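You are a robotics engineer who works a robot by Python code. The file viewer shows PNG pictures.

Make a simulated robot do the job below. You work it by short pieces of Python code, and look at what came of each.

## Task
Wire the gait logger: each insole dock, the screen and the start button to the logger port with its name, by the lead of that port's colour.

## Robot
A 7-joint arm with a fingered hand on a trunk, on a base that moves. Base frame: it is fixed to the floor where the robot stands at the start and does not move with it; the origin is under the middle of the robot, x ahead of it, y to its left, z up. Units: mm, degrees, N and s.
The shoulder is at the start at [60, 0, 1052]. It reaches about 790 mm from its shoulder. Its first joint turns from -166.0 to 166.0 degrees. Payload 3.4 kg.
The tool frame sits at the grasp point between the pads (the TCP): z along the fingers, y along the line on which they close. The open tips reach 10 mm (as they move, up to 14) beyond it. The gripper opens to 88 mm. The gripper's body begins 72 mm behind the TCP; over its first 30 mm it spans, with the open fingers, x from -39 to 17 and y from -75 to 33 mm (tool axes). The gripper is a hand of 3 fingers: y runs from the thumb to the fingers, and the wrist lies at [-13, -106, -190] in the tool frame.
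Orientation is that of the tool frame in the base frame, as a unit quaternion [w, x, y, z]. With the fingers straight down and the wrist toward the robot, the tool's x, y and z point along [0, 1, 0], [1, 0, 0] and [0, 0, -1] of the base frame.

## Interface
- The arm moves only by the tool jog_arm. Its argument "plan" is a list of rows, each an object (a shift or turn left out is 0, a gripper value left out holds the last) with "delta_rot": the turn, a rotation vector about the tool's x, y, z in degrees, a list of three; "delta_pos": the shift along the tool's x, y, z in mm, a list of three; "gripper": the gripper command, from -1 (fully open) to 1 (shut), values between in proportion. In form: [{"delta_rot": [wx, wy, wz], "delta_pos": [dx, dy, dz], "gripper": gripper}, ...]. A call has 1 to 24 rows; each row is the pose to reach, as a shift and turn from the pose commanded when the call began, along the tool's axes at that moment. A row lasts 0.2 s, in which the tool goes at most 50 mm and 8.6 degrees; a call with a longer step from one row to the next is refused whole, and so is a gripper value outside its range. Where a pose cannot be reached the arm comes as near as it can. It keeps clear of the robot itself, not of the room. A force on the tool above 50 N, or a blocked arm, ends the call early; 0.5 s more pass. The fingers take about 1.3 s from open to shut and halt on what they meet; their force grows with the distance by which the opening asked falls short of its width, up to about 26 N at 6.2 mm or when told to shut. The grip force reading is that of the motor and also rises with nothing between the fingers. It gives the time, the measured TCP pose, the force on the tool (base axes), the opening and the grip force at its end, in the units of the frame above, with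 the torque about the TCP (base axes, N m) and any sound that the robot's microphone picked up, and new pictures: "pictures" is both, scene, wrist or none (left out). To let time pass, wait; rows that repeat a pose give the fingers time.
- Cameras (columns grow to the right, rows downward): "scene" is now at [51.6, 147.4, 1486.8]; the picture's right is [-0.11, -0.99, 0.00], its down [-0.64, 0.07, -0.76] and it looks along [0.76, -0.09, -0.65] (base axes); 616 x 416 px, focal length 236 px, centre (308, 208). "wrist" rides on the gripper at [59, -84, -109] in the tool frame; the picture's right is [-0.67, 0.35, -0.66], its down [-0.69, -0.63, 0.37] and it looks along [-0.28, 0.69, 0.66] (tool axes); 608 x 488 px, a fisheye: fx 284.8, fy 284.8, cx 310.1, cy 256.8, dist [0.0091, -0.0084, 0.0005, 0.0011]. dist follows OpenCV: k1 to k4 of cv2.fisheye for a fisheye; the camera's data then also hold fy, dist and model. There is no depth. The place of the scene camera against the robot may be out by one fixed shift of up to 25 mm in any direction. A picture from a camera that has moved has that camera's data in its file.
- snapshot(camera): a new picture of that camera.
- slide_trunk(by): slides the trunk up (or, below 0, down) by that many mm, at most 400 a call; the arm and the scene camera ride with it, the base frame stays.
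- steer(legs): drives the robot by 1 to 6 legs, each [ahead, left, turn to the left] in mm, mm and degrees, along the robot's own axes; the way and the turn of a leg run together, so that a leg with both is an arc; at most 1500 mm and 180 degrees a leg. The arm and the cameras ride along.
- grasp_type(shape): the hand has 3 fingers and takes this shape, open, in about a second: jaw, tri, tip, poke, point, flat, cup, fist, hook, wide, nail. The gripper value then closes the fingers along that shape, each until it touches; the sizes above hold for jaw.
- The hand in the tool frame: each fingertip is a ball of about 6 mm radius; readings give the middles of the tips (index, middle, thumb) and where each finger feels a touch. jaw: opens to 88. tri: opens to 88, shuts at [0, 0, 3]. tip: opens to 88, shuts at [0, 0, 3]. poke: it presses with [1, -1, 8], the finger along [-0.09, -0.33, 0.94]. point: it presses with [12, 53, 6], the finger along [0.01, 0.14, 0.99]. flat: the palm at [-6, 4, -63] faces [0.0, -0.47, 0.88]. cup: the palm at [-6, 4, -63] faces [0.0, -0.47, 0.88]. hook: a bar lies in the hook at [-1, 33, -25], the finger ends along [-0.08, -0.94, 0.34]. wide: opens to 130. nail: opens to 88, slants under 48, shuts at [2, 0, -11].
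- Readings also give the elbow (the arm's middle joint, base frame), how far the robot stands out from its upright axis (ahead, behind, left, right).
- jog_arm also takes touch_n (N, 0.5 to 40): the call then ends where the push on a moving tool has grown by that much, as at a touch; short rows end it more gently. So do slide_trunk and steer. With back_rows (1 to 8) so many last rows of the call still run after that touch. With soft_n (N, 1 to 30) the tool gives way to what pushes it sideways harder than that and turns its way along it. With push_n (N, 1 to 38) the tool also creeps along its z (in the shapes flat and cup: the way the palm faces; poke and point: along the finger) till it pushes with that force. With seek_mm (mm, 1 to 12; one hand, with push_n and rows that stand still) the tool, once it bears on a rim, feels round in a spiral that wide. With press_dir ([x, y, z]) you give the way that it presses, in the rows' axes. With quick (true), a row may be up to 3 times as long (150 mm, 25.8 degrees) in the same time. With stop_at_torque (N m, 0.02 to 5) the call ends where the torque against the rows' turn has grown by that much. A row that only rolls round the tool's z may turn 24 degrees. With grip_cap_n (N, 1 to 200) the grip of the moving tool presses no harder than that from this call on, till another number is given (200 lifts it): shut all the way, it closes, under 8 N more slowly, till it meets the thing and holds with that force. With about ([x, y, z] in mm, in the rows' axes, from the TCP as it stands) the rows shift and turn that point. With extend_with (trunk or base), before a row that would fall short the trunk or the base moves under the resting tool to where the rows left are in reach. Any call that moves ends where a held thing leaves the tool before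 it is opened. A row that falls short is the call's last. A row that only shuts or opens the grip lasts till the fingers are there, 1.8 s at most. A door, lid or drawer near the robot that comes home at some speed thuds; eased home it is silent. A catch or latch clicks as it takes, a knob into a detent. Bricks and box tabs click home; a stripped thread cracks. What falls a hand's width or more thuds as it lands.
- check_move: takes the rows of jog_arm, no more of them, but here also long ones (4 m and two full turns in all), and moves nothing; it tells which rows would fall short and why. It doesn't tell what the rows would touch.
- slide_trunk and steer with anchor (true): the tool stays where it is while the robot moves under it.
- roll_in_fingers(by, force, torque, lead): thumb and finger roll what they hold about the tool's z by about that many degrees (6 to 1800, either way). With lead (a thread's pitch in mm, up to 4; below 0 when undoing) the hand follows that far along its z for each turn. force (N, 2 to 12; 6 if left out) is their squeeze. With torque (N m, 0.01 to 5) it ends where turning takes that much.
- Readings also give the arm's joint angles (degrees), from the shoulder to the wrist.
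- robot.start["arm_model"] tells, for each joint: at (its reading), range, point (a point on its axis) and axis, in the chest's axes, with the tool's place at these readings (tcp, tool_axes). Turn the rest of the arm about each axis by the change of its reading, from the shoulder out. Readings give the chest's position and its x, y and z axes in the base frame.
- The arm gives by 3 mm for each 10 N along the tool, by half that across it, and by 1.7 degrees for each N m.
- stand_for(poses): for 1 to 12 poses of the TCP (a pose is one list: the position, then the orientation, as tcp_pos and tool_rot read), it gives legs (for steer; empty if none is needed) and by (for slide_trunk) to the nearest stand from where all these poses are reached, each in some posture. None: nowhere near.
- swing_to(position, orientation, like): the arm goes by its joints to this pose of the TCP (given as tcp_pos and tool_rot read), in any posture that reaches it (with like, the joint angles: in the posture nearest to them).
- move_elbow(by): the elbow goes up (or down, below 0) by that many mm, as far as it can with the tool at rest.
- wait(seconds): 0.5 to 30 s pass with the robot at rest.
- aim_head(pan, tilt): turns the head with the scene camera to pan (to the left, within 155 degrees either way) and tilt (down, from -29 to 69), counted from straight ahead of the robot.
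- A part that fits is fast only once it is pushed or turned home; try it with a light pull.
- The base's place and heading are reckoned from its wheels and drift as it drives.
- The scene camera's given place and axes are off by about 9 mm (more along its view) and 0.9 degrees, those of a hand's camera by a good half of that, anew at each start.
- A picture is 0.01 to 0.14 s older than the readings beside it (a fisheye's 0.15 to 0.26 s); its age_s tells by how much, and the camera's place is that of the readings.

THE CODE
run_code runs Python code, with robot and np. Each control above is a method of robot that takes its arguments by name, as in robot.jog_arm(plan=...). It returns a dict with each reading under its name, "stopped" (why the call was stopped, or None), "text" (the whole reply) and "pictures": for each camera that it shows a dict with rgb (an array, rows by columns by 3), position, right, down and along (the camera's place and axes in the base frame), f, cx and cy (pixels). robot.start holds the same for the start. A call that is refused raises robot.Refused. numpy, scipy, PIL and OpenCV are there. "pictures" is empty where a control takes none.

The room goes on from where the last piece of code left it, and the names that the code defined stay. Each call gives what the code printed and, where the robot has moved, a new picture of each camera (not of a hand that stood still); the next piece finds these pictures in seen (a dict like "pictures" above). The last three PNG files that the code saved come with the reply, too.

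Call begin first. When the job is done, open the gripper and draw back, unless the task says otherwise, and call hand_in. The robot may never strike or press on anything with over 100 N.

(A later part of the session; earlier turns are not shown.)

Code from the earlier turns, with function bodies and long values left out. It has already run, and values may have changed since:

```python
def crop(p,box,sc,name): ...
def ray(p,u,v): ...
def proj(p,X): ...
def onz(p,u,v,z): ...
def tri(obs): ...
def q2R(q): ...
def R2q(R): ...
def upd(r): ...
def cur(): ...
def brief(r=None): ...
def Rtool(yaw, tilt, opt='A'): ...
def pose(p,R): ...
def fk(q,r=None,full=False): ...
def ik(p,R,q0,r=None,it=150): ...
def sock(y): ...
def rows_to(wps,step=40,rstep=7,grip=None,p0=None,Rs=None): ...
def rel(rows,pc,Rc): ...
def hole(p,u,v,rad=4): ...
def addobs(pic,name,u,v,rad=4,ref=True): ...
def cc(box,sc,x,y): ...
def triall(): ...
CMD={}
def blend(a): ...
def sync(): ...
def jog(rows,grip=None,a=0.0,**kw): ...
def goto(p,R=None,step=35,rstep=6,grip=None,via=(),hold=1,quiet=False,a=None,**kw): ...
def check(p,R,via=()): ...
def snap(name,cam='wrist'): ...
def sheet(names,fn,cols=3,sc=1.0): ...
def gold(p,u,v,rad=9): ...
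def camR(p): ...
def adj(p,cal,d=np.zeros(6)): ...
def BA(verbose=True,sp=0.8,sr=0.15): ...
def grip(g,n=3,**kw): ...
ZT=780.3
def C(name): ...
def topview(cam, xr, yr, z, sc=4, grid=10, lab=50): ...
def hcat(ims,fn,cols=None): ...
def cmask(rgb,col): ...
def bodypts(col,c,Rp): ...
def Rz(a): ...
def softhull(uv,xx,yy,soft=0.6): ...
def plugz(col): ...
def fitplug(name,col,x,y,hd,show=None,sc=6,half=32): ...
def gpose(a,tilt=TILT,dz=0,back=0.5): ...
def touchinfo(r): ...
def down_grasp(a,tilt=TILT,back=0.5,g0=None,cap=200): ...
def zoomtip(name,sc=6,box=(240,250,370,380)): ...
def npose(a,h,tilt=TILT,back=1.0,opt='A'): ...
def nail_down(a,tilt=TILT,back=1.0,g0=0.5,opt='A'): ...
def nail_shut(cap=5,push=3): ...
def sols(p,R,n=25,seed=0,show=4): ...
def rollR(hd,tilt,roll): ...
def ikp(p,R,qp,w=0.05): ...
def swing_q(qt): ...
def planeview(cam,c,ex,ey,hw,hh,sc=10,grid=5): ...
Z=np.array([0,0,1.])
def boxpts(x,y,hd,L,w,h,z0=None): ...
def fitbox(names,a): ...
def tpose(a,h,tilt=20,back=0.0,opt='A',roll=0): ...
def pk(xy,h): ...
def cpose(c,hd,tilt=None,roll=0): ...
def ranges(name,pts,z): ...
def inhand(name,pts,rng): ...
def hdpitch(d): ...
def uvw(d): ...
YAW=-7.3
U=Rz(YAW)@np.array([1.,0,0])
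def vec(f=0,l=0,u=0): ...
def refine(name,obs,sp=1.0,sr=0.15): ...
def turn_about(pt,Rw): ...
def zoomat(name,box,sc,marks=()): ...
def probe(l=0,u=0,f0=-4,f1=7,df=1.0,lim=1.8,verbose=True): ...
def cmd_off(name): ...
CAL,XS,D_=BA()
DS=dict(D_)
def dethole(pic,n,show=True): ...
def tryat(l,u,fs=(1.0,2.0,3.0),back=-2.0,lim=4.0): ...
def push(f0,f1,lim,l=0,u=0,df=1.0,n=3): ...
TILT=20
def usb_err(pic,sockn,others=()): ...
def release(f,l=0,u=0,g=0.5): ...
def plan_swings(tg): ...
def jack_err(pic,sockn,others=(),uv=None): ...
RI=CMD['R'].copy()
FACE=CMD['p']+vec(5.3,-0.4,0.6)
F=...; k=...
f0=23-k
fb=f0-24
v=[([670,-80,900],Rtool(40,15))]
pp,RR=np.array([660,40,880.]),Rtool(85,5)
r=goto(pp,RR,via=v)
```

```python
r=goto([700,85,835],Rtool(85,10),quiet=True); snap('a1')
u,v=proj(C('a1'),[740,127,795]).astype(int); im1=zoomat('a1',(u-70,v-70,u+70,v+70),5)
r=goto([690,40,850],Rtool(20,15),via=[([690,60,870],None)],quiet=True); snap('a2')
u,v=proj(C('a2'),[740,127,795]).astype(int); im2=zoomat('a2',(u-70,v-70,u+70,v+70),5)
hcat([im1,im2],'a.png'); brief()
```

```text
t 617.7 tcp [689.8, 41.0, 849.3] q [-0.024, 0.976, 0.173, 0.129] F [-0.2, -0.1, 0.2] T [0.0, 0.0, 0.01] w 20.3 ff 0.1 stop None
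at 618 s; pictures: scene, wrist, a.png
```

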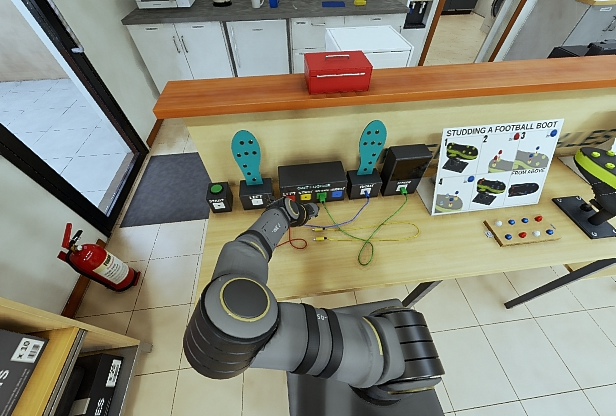

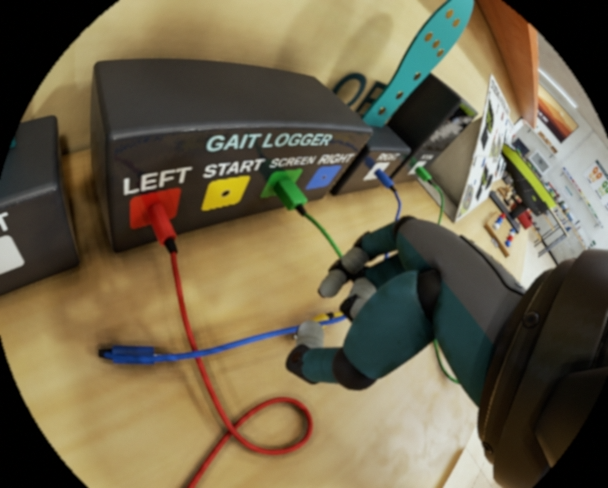

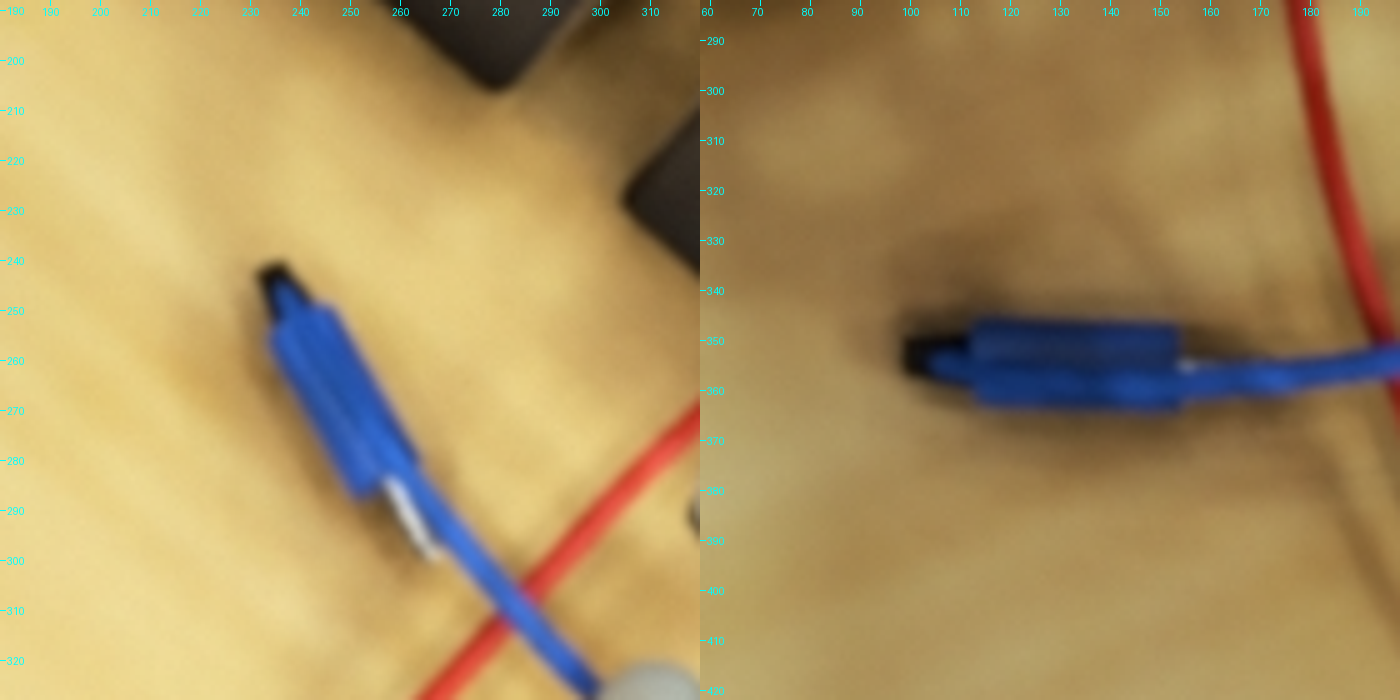

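```python
B=tri([(C('a1'),234,241.5),(C('a2'),99,353)]); Cc=tri([(C('a1'),248.5,268.5),(C('a2'),133,355)]); print(B,Cc)
ab1,_=fitplug('a1','b',741,127,-120); print(ab1)
r=goto([720,130,870],Rtool(80,5),quiet=True)
r=upd(robot.grasp_type(shape='poke'))
RR=rollR(80,5,-10)
def pk(xy,h): return np.array([xy[0],xy[1],ZT+h])-RR@np.array([1.5,1,2.4])
def ev(a): return np.array([np.cos(np.radians(a)),np.sin(np.radians(a))])
ph0=ab1[2]+180; K=ab1[:2]-6*ev(ph0)
def fing(ph): return K+24*ev(ph)-9.5*ev(ph+90)
r=goto(pk(fing(ph0-14),30),RR,quiet=True)
r=goto(pk(fing(ph0-14),8),RR,step=4,touch_n=3); print(touchinfo(r))
if not r['stopped']:
    r=jog([(pk(fing(ph),8),RR) for ph in np.arange(ph0-8,ph0+101,6)],touch_n=4); print(r['stopped'])
    snap('a3'); topview(C('a3'),(680,790),(70,190),786,sc=7).save('a.png')
```

```text
(array([752.31, 144.49, 784.73]), [0.0, 0.0]) (array([739.68, 124.07, 783.77]), [0.4, 0.4])
[ 738.76  124.56 -121.79]
t 624.9 tcp [759.0, 126.5, 789.2] q [0.041, 0.76, 0.643, 0.09] F [-0.4, -0.2, -0.3] T [-0.03, 0.01, 0.0] w 0.0 ff 0.0 stop None
   err [ 1.2 -1.4 -1.2] [-0.1 -0.2  0. ] J [-57.6, 49.7, -34.5, 111.2, 14.4, -14.5, 32.9] elb [422.9, 147.0, 1201.5]
['fingertips: [[2.2, 1.0, 3.5], [-8.6, -2.6, -39.1], [4.2, -1.9, -33.7]]']
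None
at 630 s; pictures: scene, wrist, a.png
```

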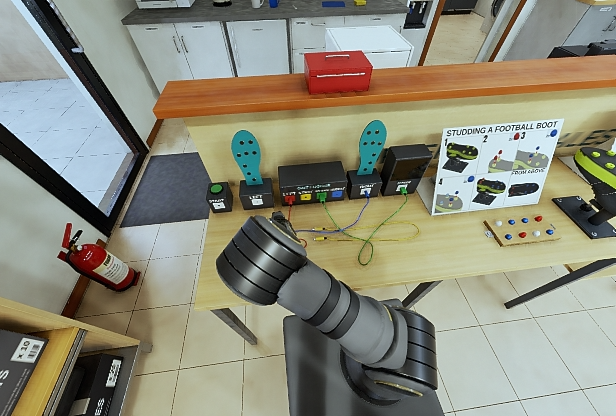

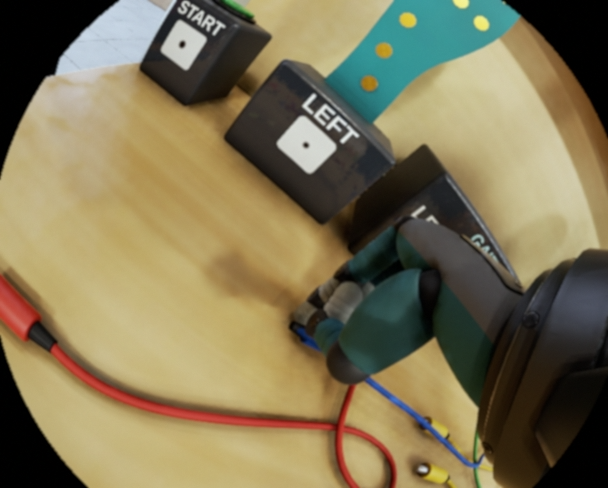

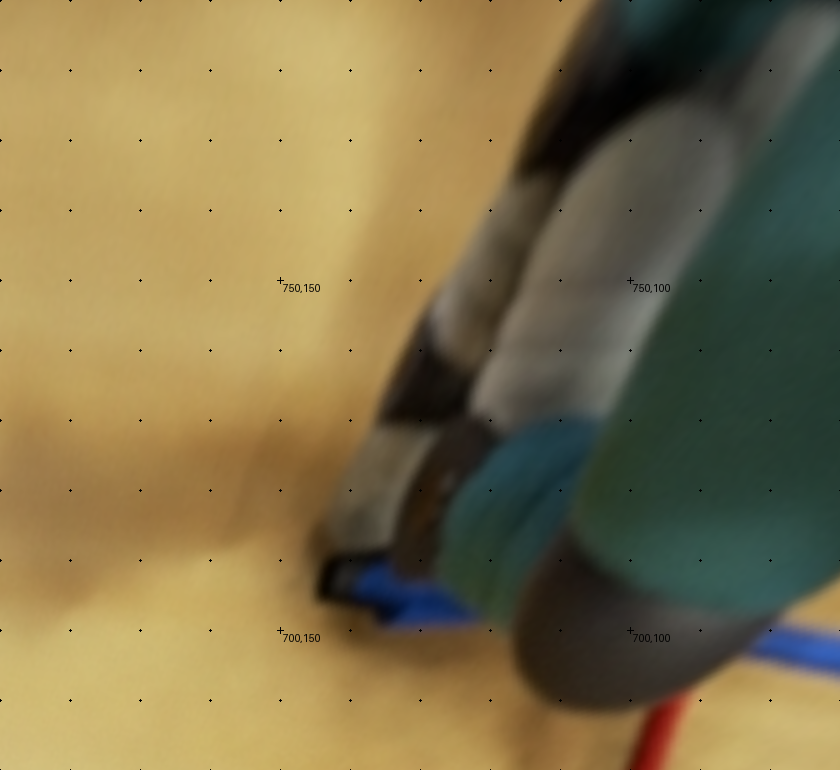

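```python
r=goto(CMD['p']+[6,0,45],None,step=8,quiet=True)
r=goto([690,75,835],Rtool(85,10),quiet=True); snap('a4')
u,v=proj(C('a4'),[706,120,790]).astype(int); im1=zoomat('a4',(u-70,v-70,u+70,v+70),5)
r=goto([760,75,850],Rtool(100,10),via=[([720,75,865],None)],quiet=True); snap('a5')
u,v=proj(C('a5'),[706,120,790]).astype(int); im2=zoomat('a5',(u-70,v-70,u+70,v+70),5)
hcat([im1,im2],'a.png'); brief()
```

```text
t 635.2 tcp [760.0, 73.3, 847.7] q [-0.066, 0.64, 0.763, 0.057] F [1.1, 0.8, -0.6] T [0.0, -0.02, -0.01] w 0.0 ff 0.1 stop None
at 635 s; pictures: scene, wrist, a.png
```

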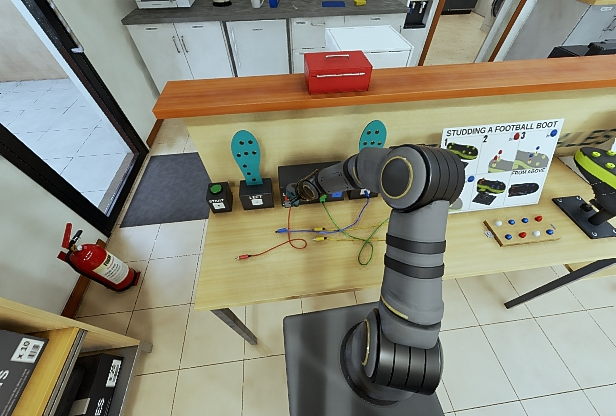

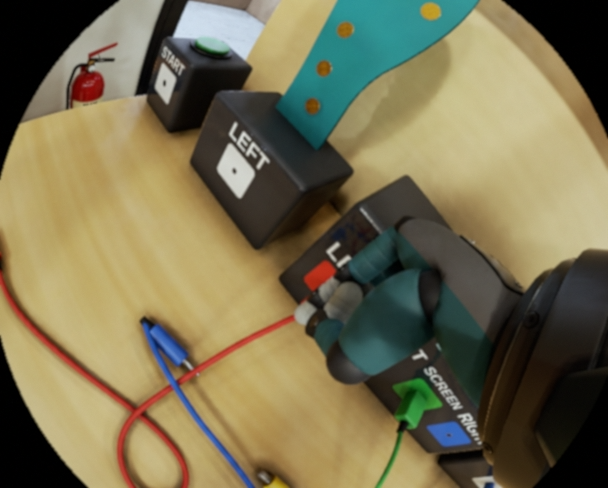

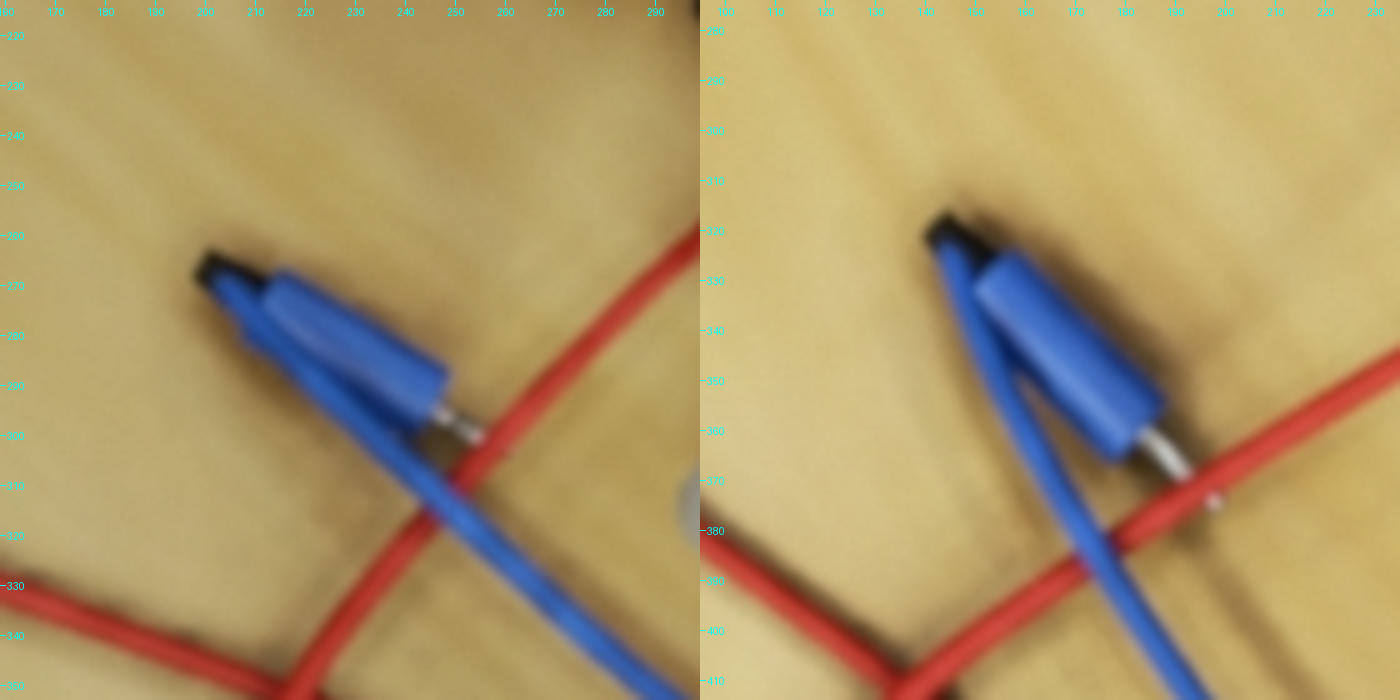

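```python
B=tri([(C('a4'),199.5,266),(C('a5'),142.5,318.5)]); Fr=tri([(C('a4'),245,295),(C('a5'),182.5,360)]); print(B,Fr)
Bt=onz(C('a5'),142.5,318.5,ZT+5.5)[:2]; Ft=onz(C('a5'),182.5,360,ZT+5.5)[:2]; h0=np.degrees(np.arctan2(*(Ft-Bt)[::-1])); print(Bt,Ft,h0)
RR=rollR(80,5,-10)
st=Bt+31*ev(h0)-21*ev(h0+90); print(st)
r=goto(pk(st,50),RR,via=[([725,100,870],None)],quiet=True)
r=goto(pk(st,8),RR,step=4,touch_n=2.5); print(touchinfo(r))
if not r['stopped']:
    path=[Bt+31*ev(h0)-k*ev(h0+90) for k in(18,15,12)]
    for k,d in enumerate(np.arange(6,67,6)):
        path.append(Bt+ev(h0+90)*0.15*d+31*ev(h0+d)-11.5*ev(h0+d+90))
    print(np.array(path).round(0).tolist())
    r=jog([(pk(q_,8),RR) for q_ in path],touch_n=4); print(r['stopped'])
    r=goto(CMD['p']+[-2,-3,45],None,step=6,quiet=True)
    r=goto([735,90,845],Rtool(90,10),quiet=True)
    snap('a6'); topview(C('a6'),(660,800),(60,210),786,sc=6).save('a.png')
```

```text
(array([707.72, 143.81, 783.15]), [0.2, 0.2]) (array([708.76, 105.62, 783.61]), [0.0, 0.0])
[707.01 143.  ] [708.23 105.56] -88.14104060629882
[687.03 111.33]
t 639.8 tcp [686.4, 110.6, 790.1] q [0.037, 0.76, 0.643, 0.088] F [0.3, 0.0, -0.4] T [-0.02, -0.03, -0.02] w 0.0 ff 0.2 stop None
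   err [ 1.   0.7 -0.3] [0.1 0.2 0. ] J [-60.7, 40.5, -32.2, 129.0, 20.5, -24.3, 25.8] elb [395.3, 137.0, 1229.5]
['fingertips: [[2.2, 1.0, 3.5], [-8.6, -2.6, -39.1], [4.2, -1.9, -33.7]]']
[[690.0, 111.0], [693.0, 112.0], [696.0, 112.0], [701.0, 111.0], [705.0, 110.0], [709.0, 110.0], [714.0, 110.0], [718.0, 111.0], [722.0, 112.0], [726.0, 113.0], [730.0, 114.0], [734.0, 116.0], [738.0, 119.0], [741.0, 121.0]]
None
at 647 s; pictures: scene, wrist, a.png
```

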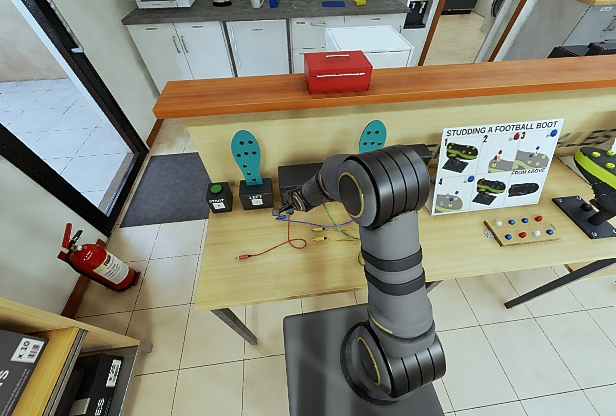

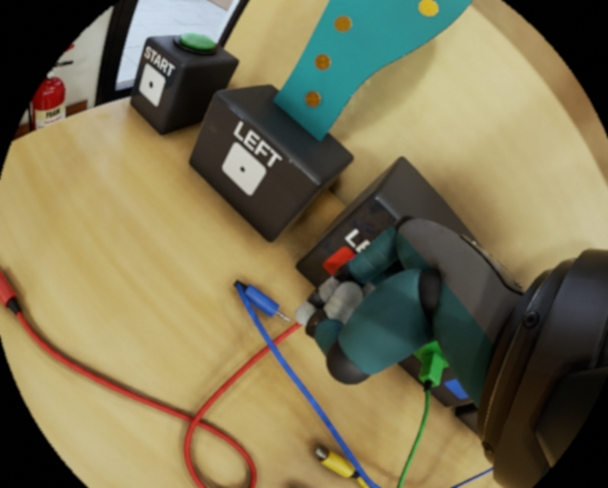

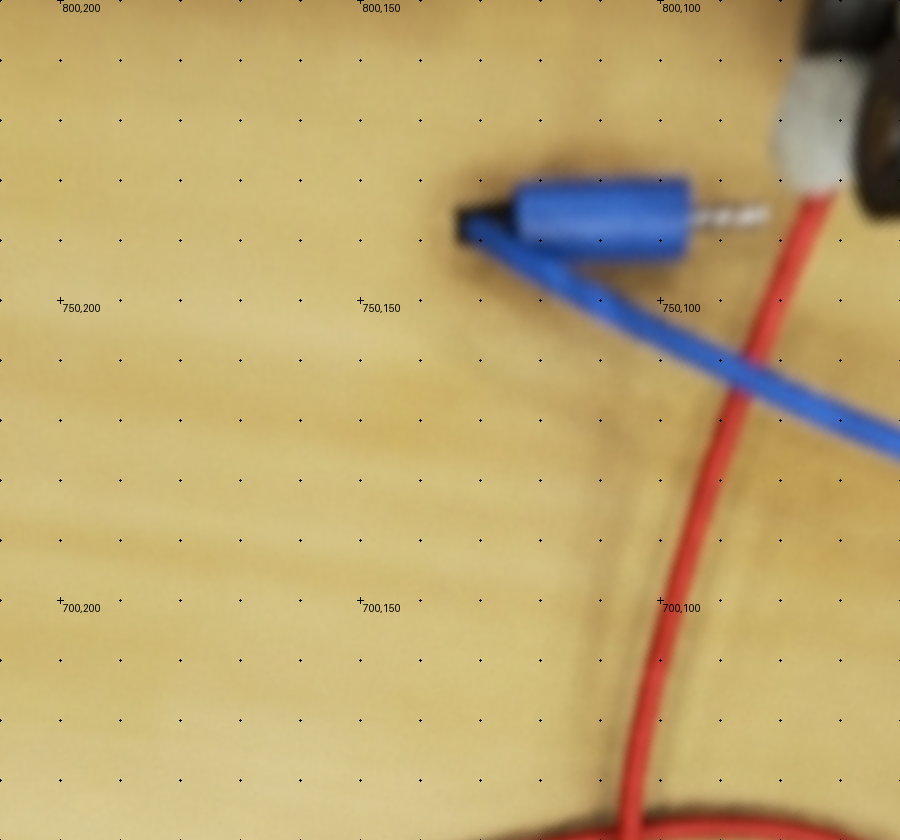

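```python
ab1,im=fitplug('a6','b',764,109,-88); print(ab1)
ab1=np.array([764.0,109.5,-88.5])
r=goto([720,130,880],None,quiet=True)
r=upd(robot.grasp_type(shape='tip')); r=grip(0.58,3,grip_cap_n=3)
def bp(xy,hd,h): return tpose([xy[0],xy[1],hd],h,15,0,'B')
pin=ab1[:2]+6*ev(ab1[2])
Wt=[bp([752,115],-65,7.8),bp([742,130],-35,7.8),bp([738,145],-10,7.8),bp([738,155],8,7.8)]
t=check(*Wt[-1],via=[bp(pin,ab1[2],50),bp(pin,ab1[2],8)]+Wt[:-1])
if 'every row' in t:
    r=goto(*bp(pin,ab1[2],40),via=[bp(pin+[-15,10],ab1[2],80)],step=15,touch_n=4); snap('a7')
    r=goto(*bp(pin,ab1[2],9),step=3,touch_n=2.5); print(touchinfo(r))
    for h in (8,7,6):
        r=jog([bp(pin,ab1[2],h)]*3)
        if r['mean force'][2]>1.0: break
    print(h,r['mean force'],touchinfo(r)); snap('a8')
    hcat([zoomat(n,(235,245,375,365),5) for n in('a7','a8')],'a.png')
```

```text
[762.42 111.17 -84.39]
every row is in reach
fingertips at the last pose, as now bent (base frame): [[737.0, 170.0, 788.0], [735.0, 151.0, 832.0], [741.0, 139.0, 789.0]]
t 655.3 tcp [762.6, 105.2, 823.7] q [0.096, 0.692, 0.709, -0.09] F [-0.7, 0.5, -0.3] T [0.01, 0.01, 0.02] w 19.3 ff 0.1 stop None
   err [-1.5  0.9  0.5] [-0.1 -0.3 -0.1] J [-57.5, 46.2, -37.2, 102.6, -15.6, 9.3, 38.9] elb [418.4, 142.6, 1213.2]
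t 658.4 tcp [764.5, 102.4, 793.3] q [0.096, 0.692, 0.709, -0.09] F [-0.2, -0.2, 0.8] T [0.03, 0.0, 0.0] w 19.3 ff 0.0 stop None
   err [ 0.4 -1.9  1.1] [-0.1 -0.3 -0.1] J [-56.8, 51.7, -36.8, 101.1, -14.3, 6.1, 40.5] elb [426.6, 148.0, 1193.5]
['fingertips: [[-0.2, 14.9, 2.3], [-7.0, -4.1, -39.9], [-0.2, -15.4, 2.8]]']
6 [-0.67, -0.2, 4.42] ['fingertips: [[-0.2, 14.9, 2.3], [-7.0, -4.1, -39.9], [-0.7, -16.6, 2.1]]', 'touch: [[2.0, 16.8, 9.5], -, [1.7, -19.1, 10.4]]']
at 661 s; pictures: scene, wrist, a.png
```

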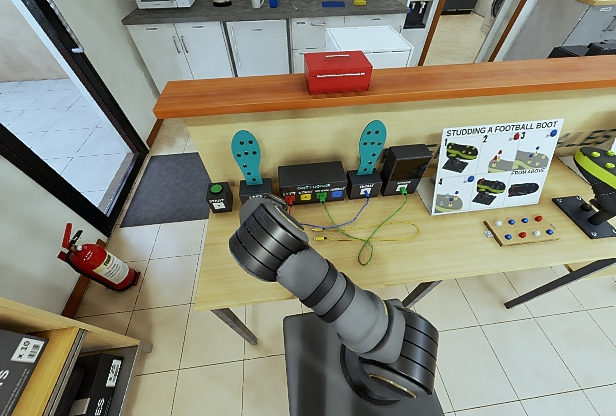

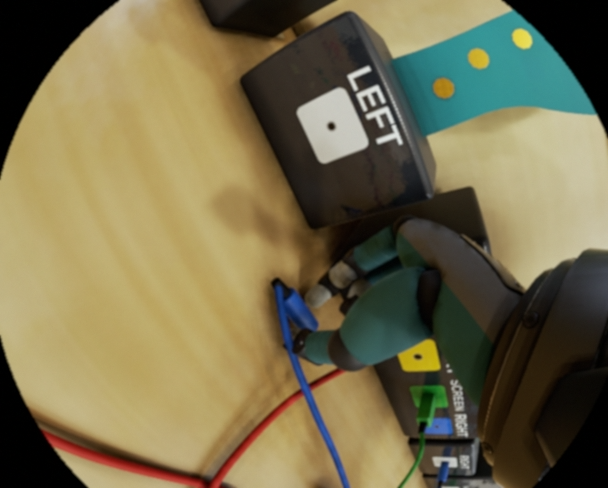

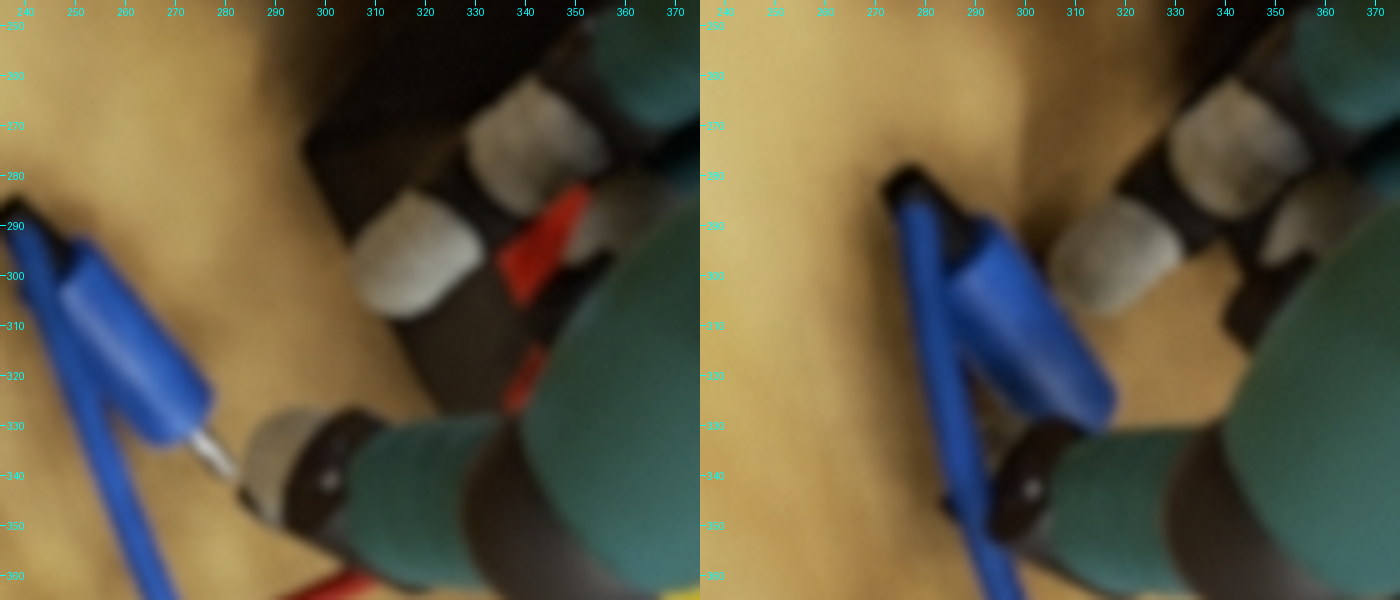

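```python
r=jog([bp(pin,ab1[2],7.3)]*2)
r=grip(1.0,6,grip_cap_n=3); brief(); print(touchinfo(r))
Wt=[bp([752,112],-65,7.6),bp([742,124],-35,7.6),bp([738,138],-10,7.6),bp([738,150],8,7.6)]
r=goto(*Wt[-1],via=Wt[:-1],step=4,rstep=4); print(touchinfo(r)); snap('a9')
zoomat('a9',(235,245,375,365),5).save('a.png')
```

```text
t 664.2 tcp [764.6, 104.4, 791.1] q [0.096, 0.692, 0.709, -0.09] F [0.8, -0.2, 2.6] T [0.0, -0.07, 0.05] w 7.8 ff 3.2 stop None
['fingertips: [[1.2, 9.8, 4.2], [-7.2, -2.8, -44.0], [0.0, -12.0, 2.5]]', 'touch: [[0.9, 7.9, 7.1], -, [0.8, -7.0, 3.4]]']
t 670.3 tcp [738.7, 148.8, 791.3] q [0.129, -0.068, 0.989, 0.008] F [0.7, -0.2, 1.7] T [0.03, -0.01, 0.0] w 7.7 ff 3.0 stop None
   err [ 1.5 -1.1  0.5] [-0.1  0.1 -0.1] J [-20.6, 50.0, -11.2, 90.5, -111.6, -49.9, 33.9] elb [490.3, 41.7, 1190.3]
['fingertips: [[1.0, 8.0, 3.3], [-7.2, -2.8, -44.0], [-0.7, -12.0, 2.8]]', 'touch: [[0.6, 5.7, 6.4], -, [1.6, -7.2, 3.2]]']
at 671 s; pictures: scene, wrist, a.png
```

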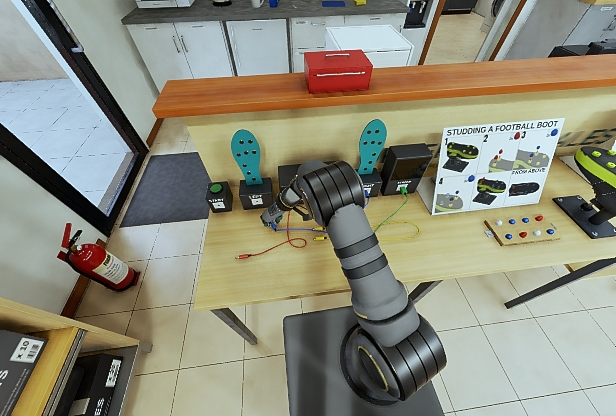

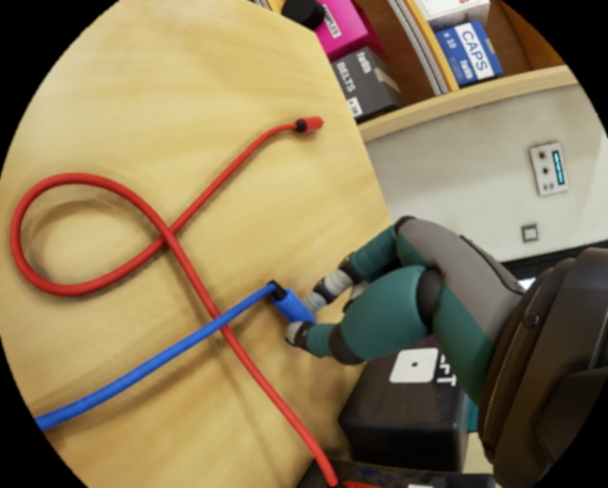

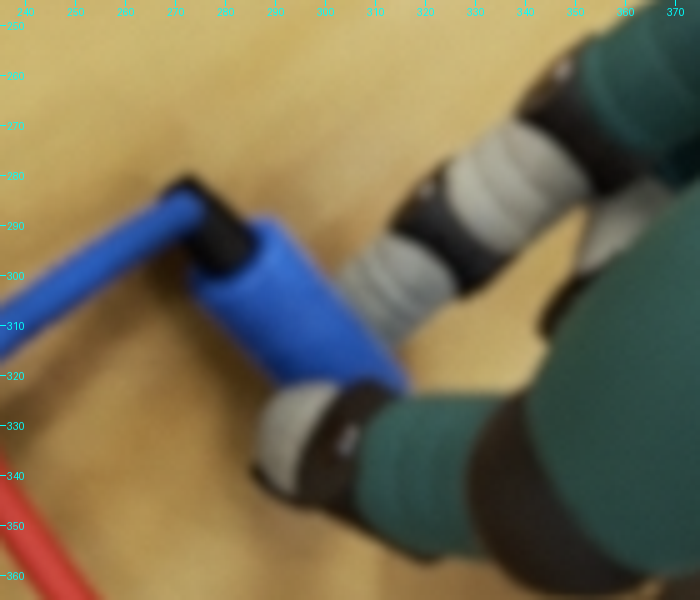

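```python
r=grip(0.5,3)
r=goto(CMD['p']+[-3,0,60],None,step=6,quiet=True); snap('a10')
ab1,im=fitplug('a10','b',731,149,8); print(ab1)
v=[([690,130,900],Rtool(140,0)),([680,120,900],Rtool(80,5)),([680,130,890],Rtool(30,15))]
E=npose(ab1,85,20,back=30)
t=check(*E,via=v)
if 'every row' in t:
    r=goto(*E,via=v,quiet=True)
    r=upd(robot.grasp_type(shape='nail')); r=grip(0.5,2)
    r=goto(*npose(ab1,48,20,back=30)); snap('hb1'); DS['hb1']=0.6*cmd_off('hb1')
    ab1,im2=fitplug('hb1','b',*ab1); print(ab1); hcat([im,im2],'a.png')
```

```text
[733.97 144.81  17.86]
would fall short: row 9, 10, 11 (row 9: joint 7 at its end (1 is at the shoulder); short by 5.0 mm and 19.0 degrees; another posture of the arm reaches the last pose; with extend_with the robot looks for a place from which the rows are in reach)
fingertips at the last pose, as now bent (base frame): [[714.0, 120.0, 852.0], [688.0, 132.0, 890.0], [703.0, 153.0, 852.0]]
at 676 s; pictures: scene, wrist
```

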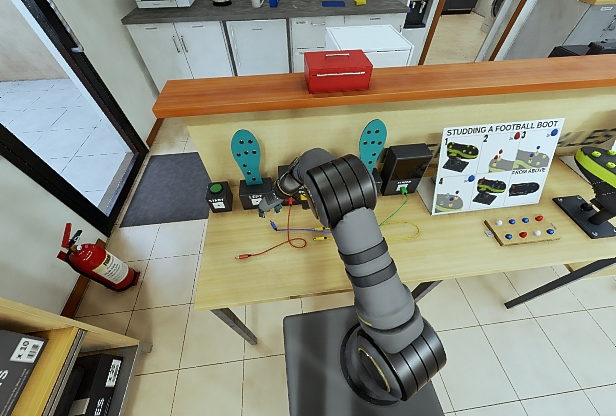

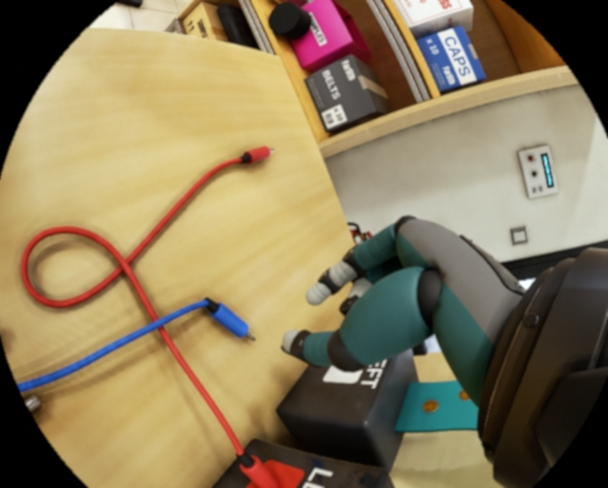

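```python
pp,RR=np.array([670,100,940.]),Rtool(100,0)
t=check(pp,RR,via=[([700,130,920],Rtool(160,0))]); r=goto(pp,RR,via=[([700,130,920],Rtool(160,0))])
QS,ok=plan_swings([([670,110,930],Rtool(50,10),[-80,40,-60,120,15,30,60])]); print(ok)
if ok:
    swing_q(QS[0])
    E=npose(ab1,85,20,back=30); t=check(*E)
    if 'every row' in t:
        r=goto(*E,quiet=True)
        r=upd(robot.grasp_type(shape='nail')); r=grip(0.5,2)
        r=goto(*npose(ab1,48,20,back=30)); snap('hb1'); DS['hb1']=0.6*cmd_off('hb1')
        ab1,im2=fitplug('hb1','b',*ab1); print(ab1); hcat([im2],'a.png')
```

```text
every row is in reach
fingertips at the last pose, as now bent (base frame): [[687.0, 102.0, 937.0], [669.0, 92.0, 980.0], [653.0, 96.0, 937.0]]
t 680.2 tcp [670.7, 97.1, 940.5] q [0.001, 0.642, 0.767, 0.001] F [-0.3, 0.5, 0.2] T [0.04, 0.0, -0.02] w 20.9 ff 0.1 stop None
   err [ 0.7 -2.9  0.5] [ 0.  -0.2  0.1] J [-84.4, 7.4, -66.2, 128.0, -161.3, -12.4, 167.7] elb [315.6, 32.9, 1306.8]
[-104.   36.  -80.  123.   11.   25.   62.] 1.8 [[671.0, 95.0, 941.0], [696.0, 111.0, 951.0], [716.0, 108.0, 961.0], [724.0, 94.0, 965.0], [716.0, 81.0, 960.0], [696.0, 84.0, 946.0], [671.0, 110.0, 929.0]]
True
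t 683.7 tcp [671.9, 109.9, 929.5] q [-0.036, 0.904, 0.419, 0.075] F [-0.2, 0.8, -0.2] T [0.03, -0.01, 0.0] w 20.9 ff 0.1 stop None
   J [-103.7, 35.2, -80.2, 123.5, 10.2, 25.4, 62.5]
every row is in reach
fingertips at the last pose, as now bent (base frame): [[713.0, 121.0, 851.0], [686.0, 133.0, 889.0], [702.0, 154.0, 851.0]]
t 689.7 tcp [707.5, 136.4, 817.3] q [-0.028, 0.972, 0.154, 0.174] F [0.0, 0.8, 0.7] T [-0.02, 0.01, 0.01] w 22.9 ff 0.1 stop None
   err [0.3 0.2 0. ] [ 0.1 -0.3  0.2] J [-91.5, 67.8, -64.9, 106.5, 29.4, 33.5, 98.7] elb [323.3, 236.5, 1131.7]
[732.64 145.44  18.12]
at 690 s; pictures: scene, wrist, a.png
```

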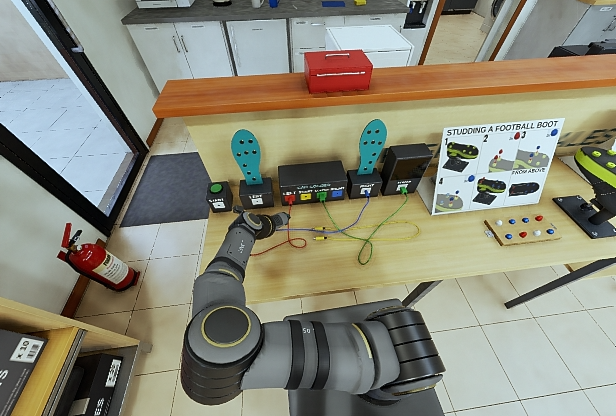

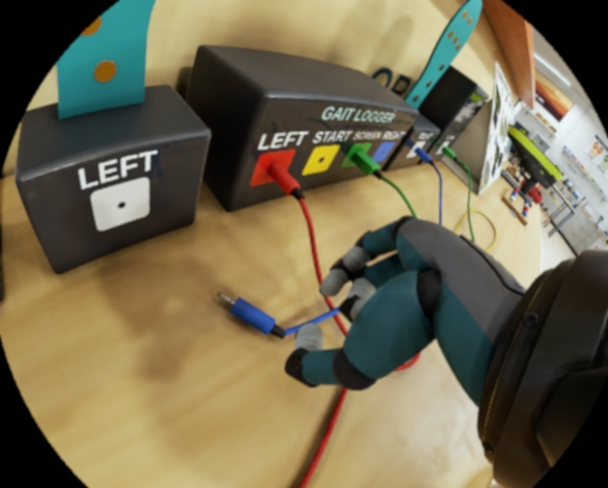

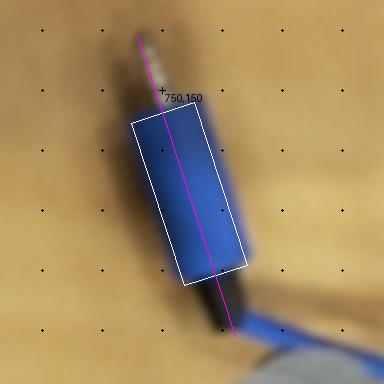

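```python
Wb=[cpose([720,120,880],15),cpose([700,20,970],10),cpose([660,-120,990],5),cpose([635,-150,930],0),cpose([670,-125,870],-5),cpose(XS['lRight']-75*U+3*Z,YAW)]
t=check(*cpose(XS['lRight']-10*U,YAW),via=[npose(ab1,6,20)]+Wb)
if 'every row' in t:
  r=nail_down(ab1,TILT,2.5); snap('pre')
  if not r['stopped']:
    r=nail_shut(); snap('b1shut')
    r=goto(CMD['p']+[0,0,20],None,step=5,quiet=True); print(touchinfo(r))
    if not r['stopped']:
        r=grip(1.0,4,grip_cap_n=10); brief(); print(touchinfo(r))
        r=goto(*Wb[-1],via=Wb[:-1],step=14,rstep=3,quiet=True); print(r['stopped'])
        r=goto(*cpose(XS['lRight']-60*U+Z,YAW),step=4); print(touchinfo(r)); snap('n1')
        hcat([zoomat('b1shut',(255,265,355,350),6),zoomat('n1',(255,265,355,350),6),dethole('n1','lRight')[1]],'a.png')
```

```text
every row is in reach
fingertips at the last pose, as now bent (base frame): [[775.0, -119.0, 826.0], [759.0, -96.0, 849.0], [779.0, -84.0, 825.0]]
down to h 4.5 F [-0.56, 0.34, 2.31] ['fingertips: [[1.1, 17.0, -10.8], [-6.3, -3.8, -39.0], [1.8, -18.7, -11.8]]', 'touch: [-, -, [-2.4, -16.8, -5.1]]'] [732.8, 145.8, 774.7] 23.0
t 700.8 tcp [731.9, 145.5, 776.4] q [-0.029, 0.972, 0.158, 0.17] F [-0.1, -0.3, 1.8] T [-0.02, 0.0, -0.02] w 7.6 ff 3.4 stop None
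['fingertips: [[3.1, 8.5, -10.1], [-7.4, -3.4, -46.0], [2.1, -12.1, -12.1]]', 'touch: [[1.7, 7.5, -9.3], -, [2.2, -7.1, -11.1]]']
['fingertips: [[2.5, 8.2, -10.5], [-6.8, -3.1, -44.9], [3.1, -11.9, -11.4]]', 'touch: [[2.9, 5.4, -10.3], -, [2.7, -6.4, -9.5]]']
t 703.4 tcp [731.3, 146.1, 793.7] q [-0.031, 0.972, 0.158, 0.17] F [-0.3, 0.1, 0.4] T [0.01, 0.03, -0.01] w 7.4 ff 4.4 stop None
['fingertips: [[3.0, 8.6, -9.8], [-7.0, -3.8, -46.7], [1.2, -12.3, -12.6]]', 'touch: [[2.2, 4.9, -10.3], -, [1.9, -6.7, -11.5]]']
None
t 714.8 tcp [727.4, -96.8, 814.0] q [0.01, 0.982, -0.065, 0.175] F [0.1, 1.1, -0.9] T [0.05, 0.0, -0.02] w 7.4 ff 4.5 stop None
   err [-1.6  0.1 -1.9] [ 0.2 -0.2 -0.2] J [-60.6, 66.9, -63.4, 106.8, 29.4, 29.7, 95.2] elb [439.7, 173.6, 1136.2]
['fingertips: [[3.0, 8.6, -9.8], [-7.0, -3.8, -46.7], [1.2, -12.3, -12.6]]', 'touch: [[2.1, 5.9, -9.9], -, [1.4, -6.8, -10.7]]']
at 715 s; pictures: scene, wrist, a.png
```

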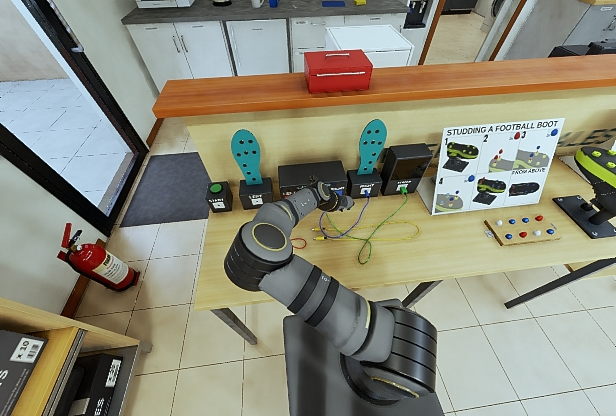

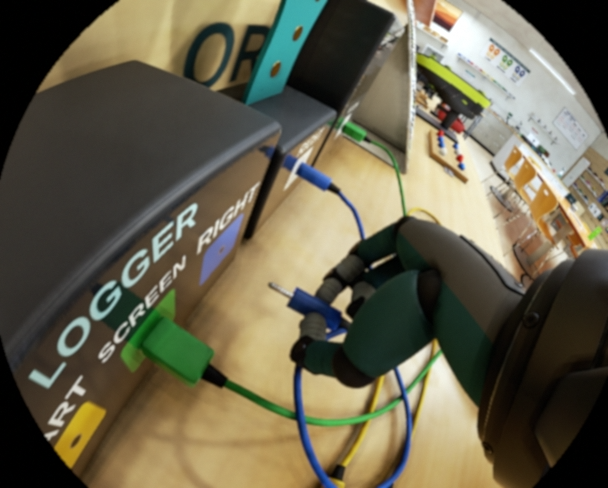

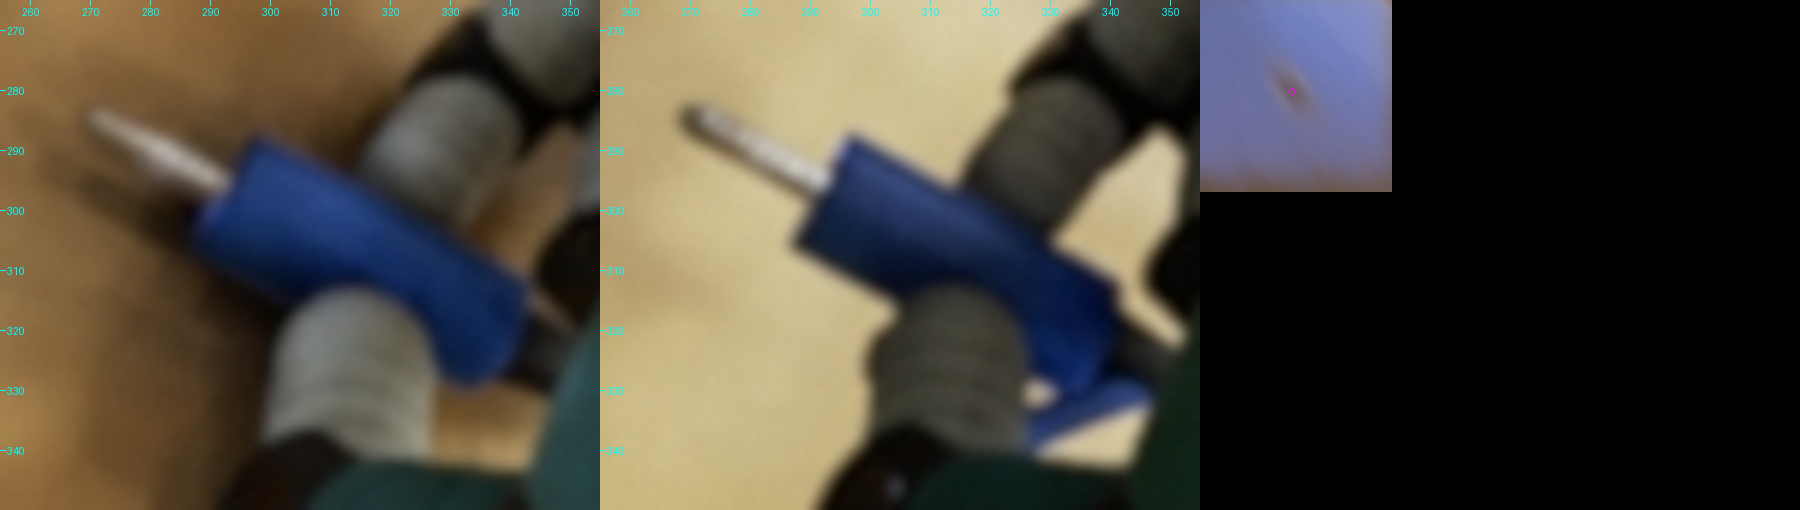

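```python
crop(seen['scene'],(295,185,425,275),8,'a.png')
```

```text
at 715 s; pictures: a.png
```

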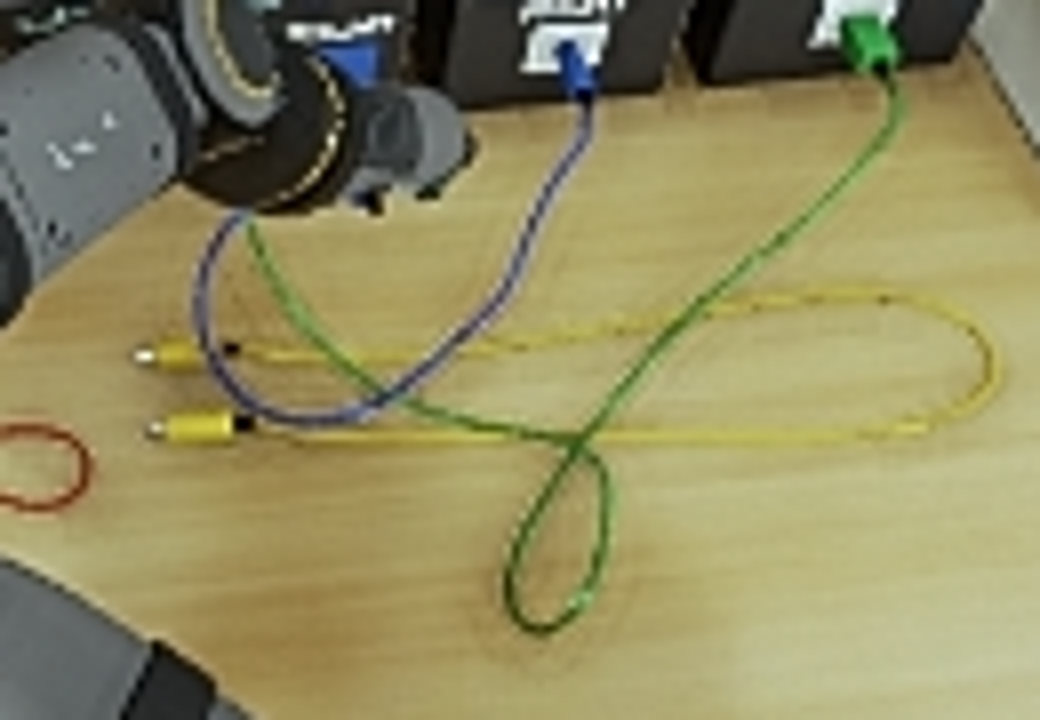

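```python
Wd=[cpose([700,-110,900],YAW),cpose([640,-190,1020],YAW),cpose([560,-270,1020],YAW),cpose([510,-290,930],YAW),cpose([520,-260,860],YAW),cpose([580,-190,845],YAW),cpose([660,-120,838],YAW),cpose(XS['lRight']-75*U+3*Z,YAW)]
t=check(*cpose(XS['lRight']-10*U,YAW),via=Wd)
if 'every row' in t:
    r=goto(*Wd[-1],via=Wd[:-1],step=15,rstep=3,quiet=True); print(r['stopped'])
    r=goto(*cpose(XS['lRight']-60*U+Z,YAW),step=4); print(touchinfo(r)); snap('n1')
    hcat([zoomat('n1',(255,265,355,350),6),dethole('n1','lRight')[1]],'a.png')
    crop(snap('s10','scene'),(295,185,425,275),6,'b.png')
```

```text
would fall short: row 8 (row 8: joint 4 at its end (1 is at the shoulder); short by 18.0 mm and 0.0 degrees; another posture of the arm reaches the last pose; with extend_with the robot looks for a place from which the rows are in reach)
fingertips at the last pose, as now bent (base frame): [[776.0, -111.0, 824.0], [756.0, -97.0, 855.0], [777.0, -91.0, 825.0]]
at 715 s; pictures: scene, wrist
```

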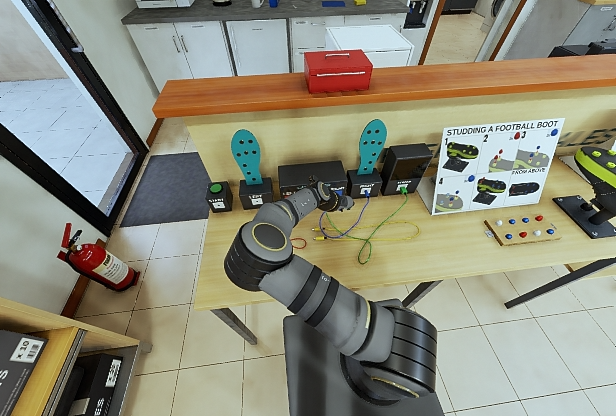

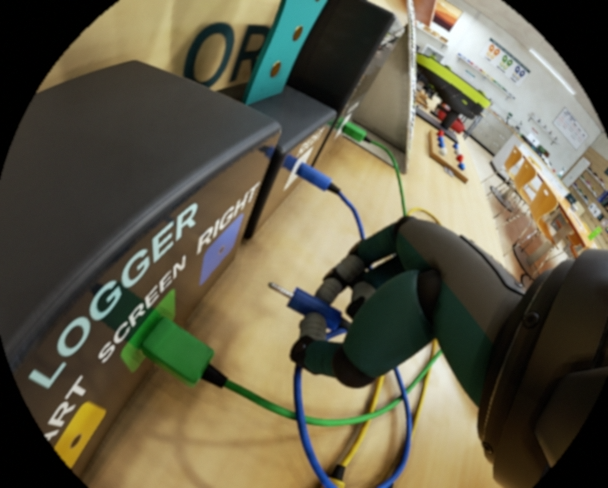

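```python
Wd=[cpose([700,-110,900],YAW),cpose([650,-200,1020],YAW),cpose([590,-320,1020],YAW),cpose([560,-350,930],YAW),cpose([565,-320,860],YAW),cpose([610,-220,845],YAW),cpose([670,-125,838],YAW),cpose(XS['lRight']-75*U+3*Z,YAW)]
t=check(*cpose(XS['lRight']-10*U,YAW),via=Wd)
if 'every row' in t:
    r=goto(*Wd[-1],via=Wd[:-1],step=15,rstep=3,quiet=True); print(r['stopped'])
    r=goto(*cpose(XS['lRight']-60*U+Z,YAW),step=4); print(touchinfo(r)); snap('n1')
    hcat([zoomat('n1',(255,265,355,350),6),dethole('n1','lRight')[1]],'a.png')
    crop(snap('s10','scene'),(295,185,425,275),6,'b.png')
```

```text
every row is in reach
fingertips at the last pose, as now bent (base frame): [[776.0, -111.0, 824.0], [756.0, -97.0, 855.0], [777.0, -91.0, 825.0]]
None
t 729.9 tcp [728.9, -96.2, 814.2] q [0.01, 0.982, -0.064, 0.176] F [-0.3, -0.2, -0.2] T [0.04, 0.0, 0.0] w 7.3 ff 4.8 stop None
   err [-0.1  0.7 -1.7] [ 0.1 -0.3 -0.1] J [-62.2, 70.3, -66.0, 106.5, 36.4, 31.5, 90.5] elb [436.9, 179.9, 1124.4]
['fingertips: [[3.0, 7.7, -10.8], [-7.0, -3.8, -46.7], [1.2, -12.3, -12.6]]', 'touch: [[1.8, 4.7, -10.0], -, [2.7, -7.0, -11.7]]']
at 730 s; pictures: scene, wrist, a.png, b.png
```

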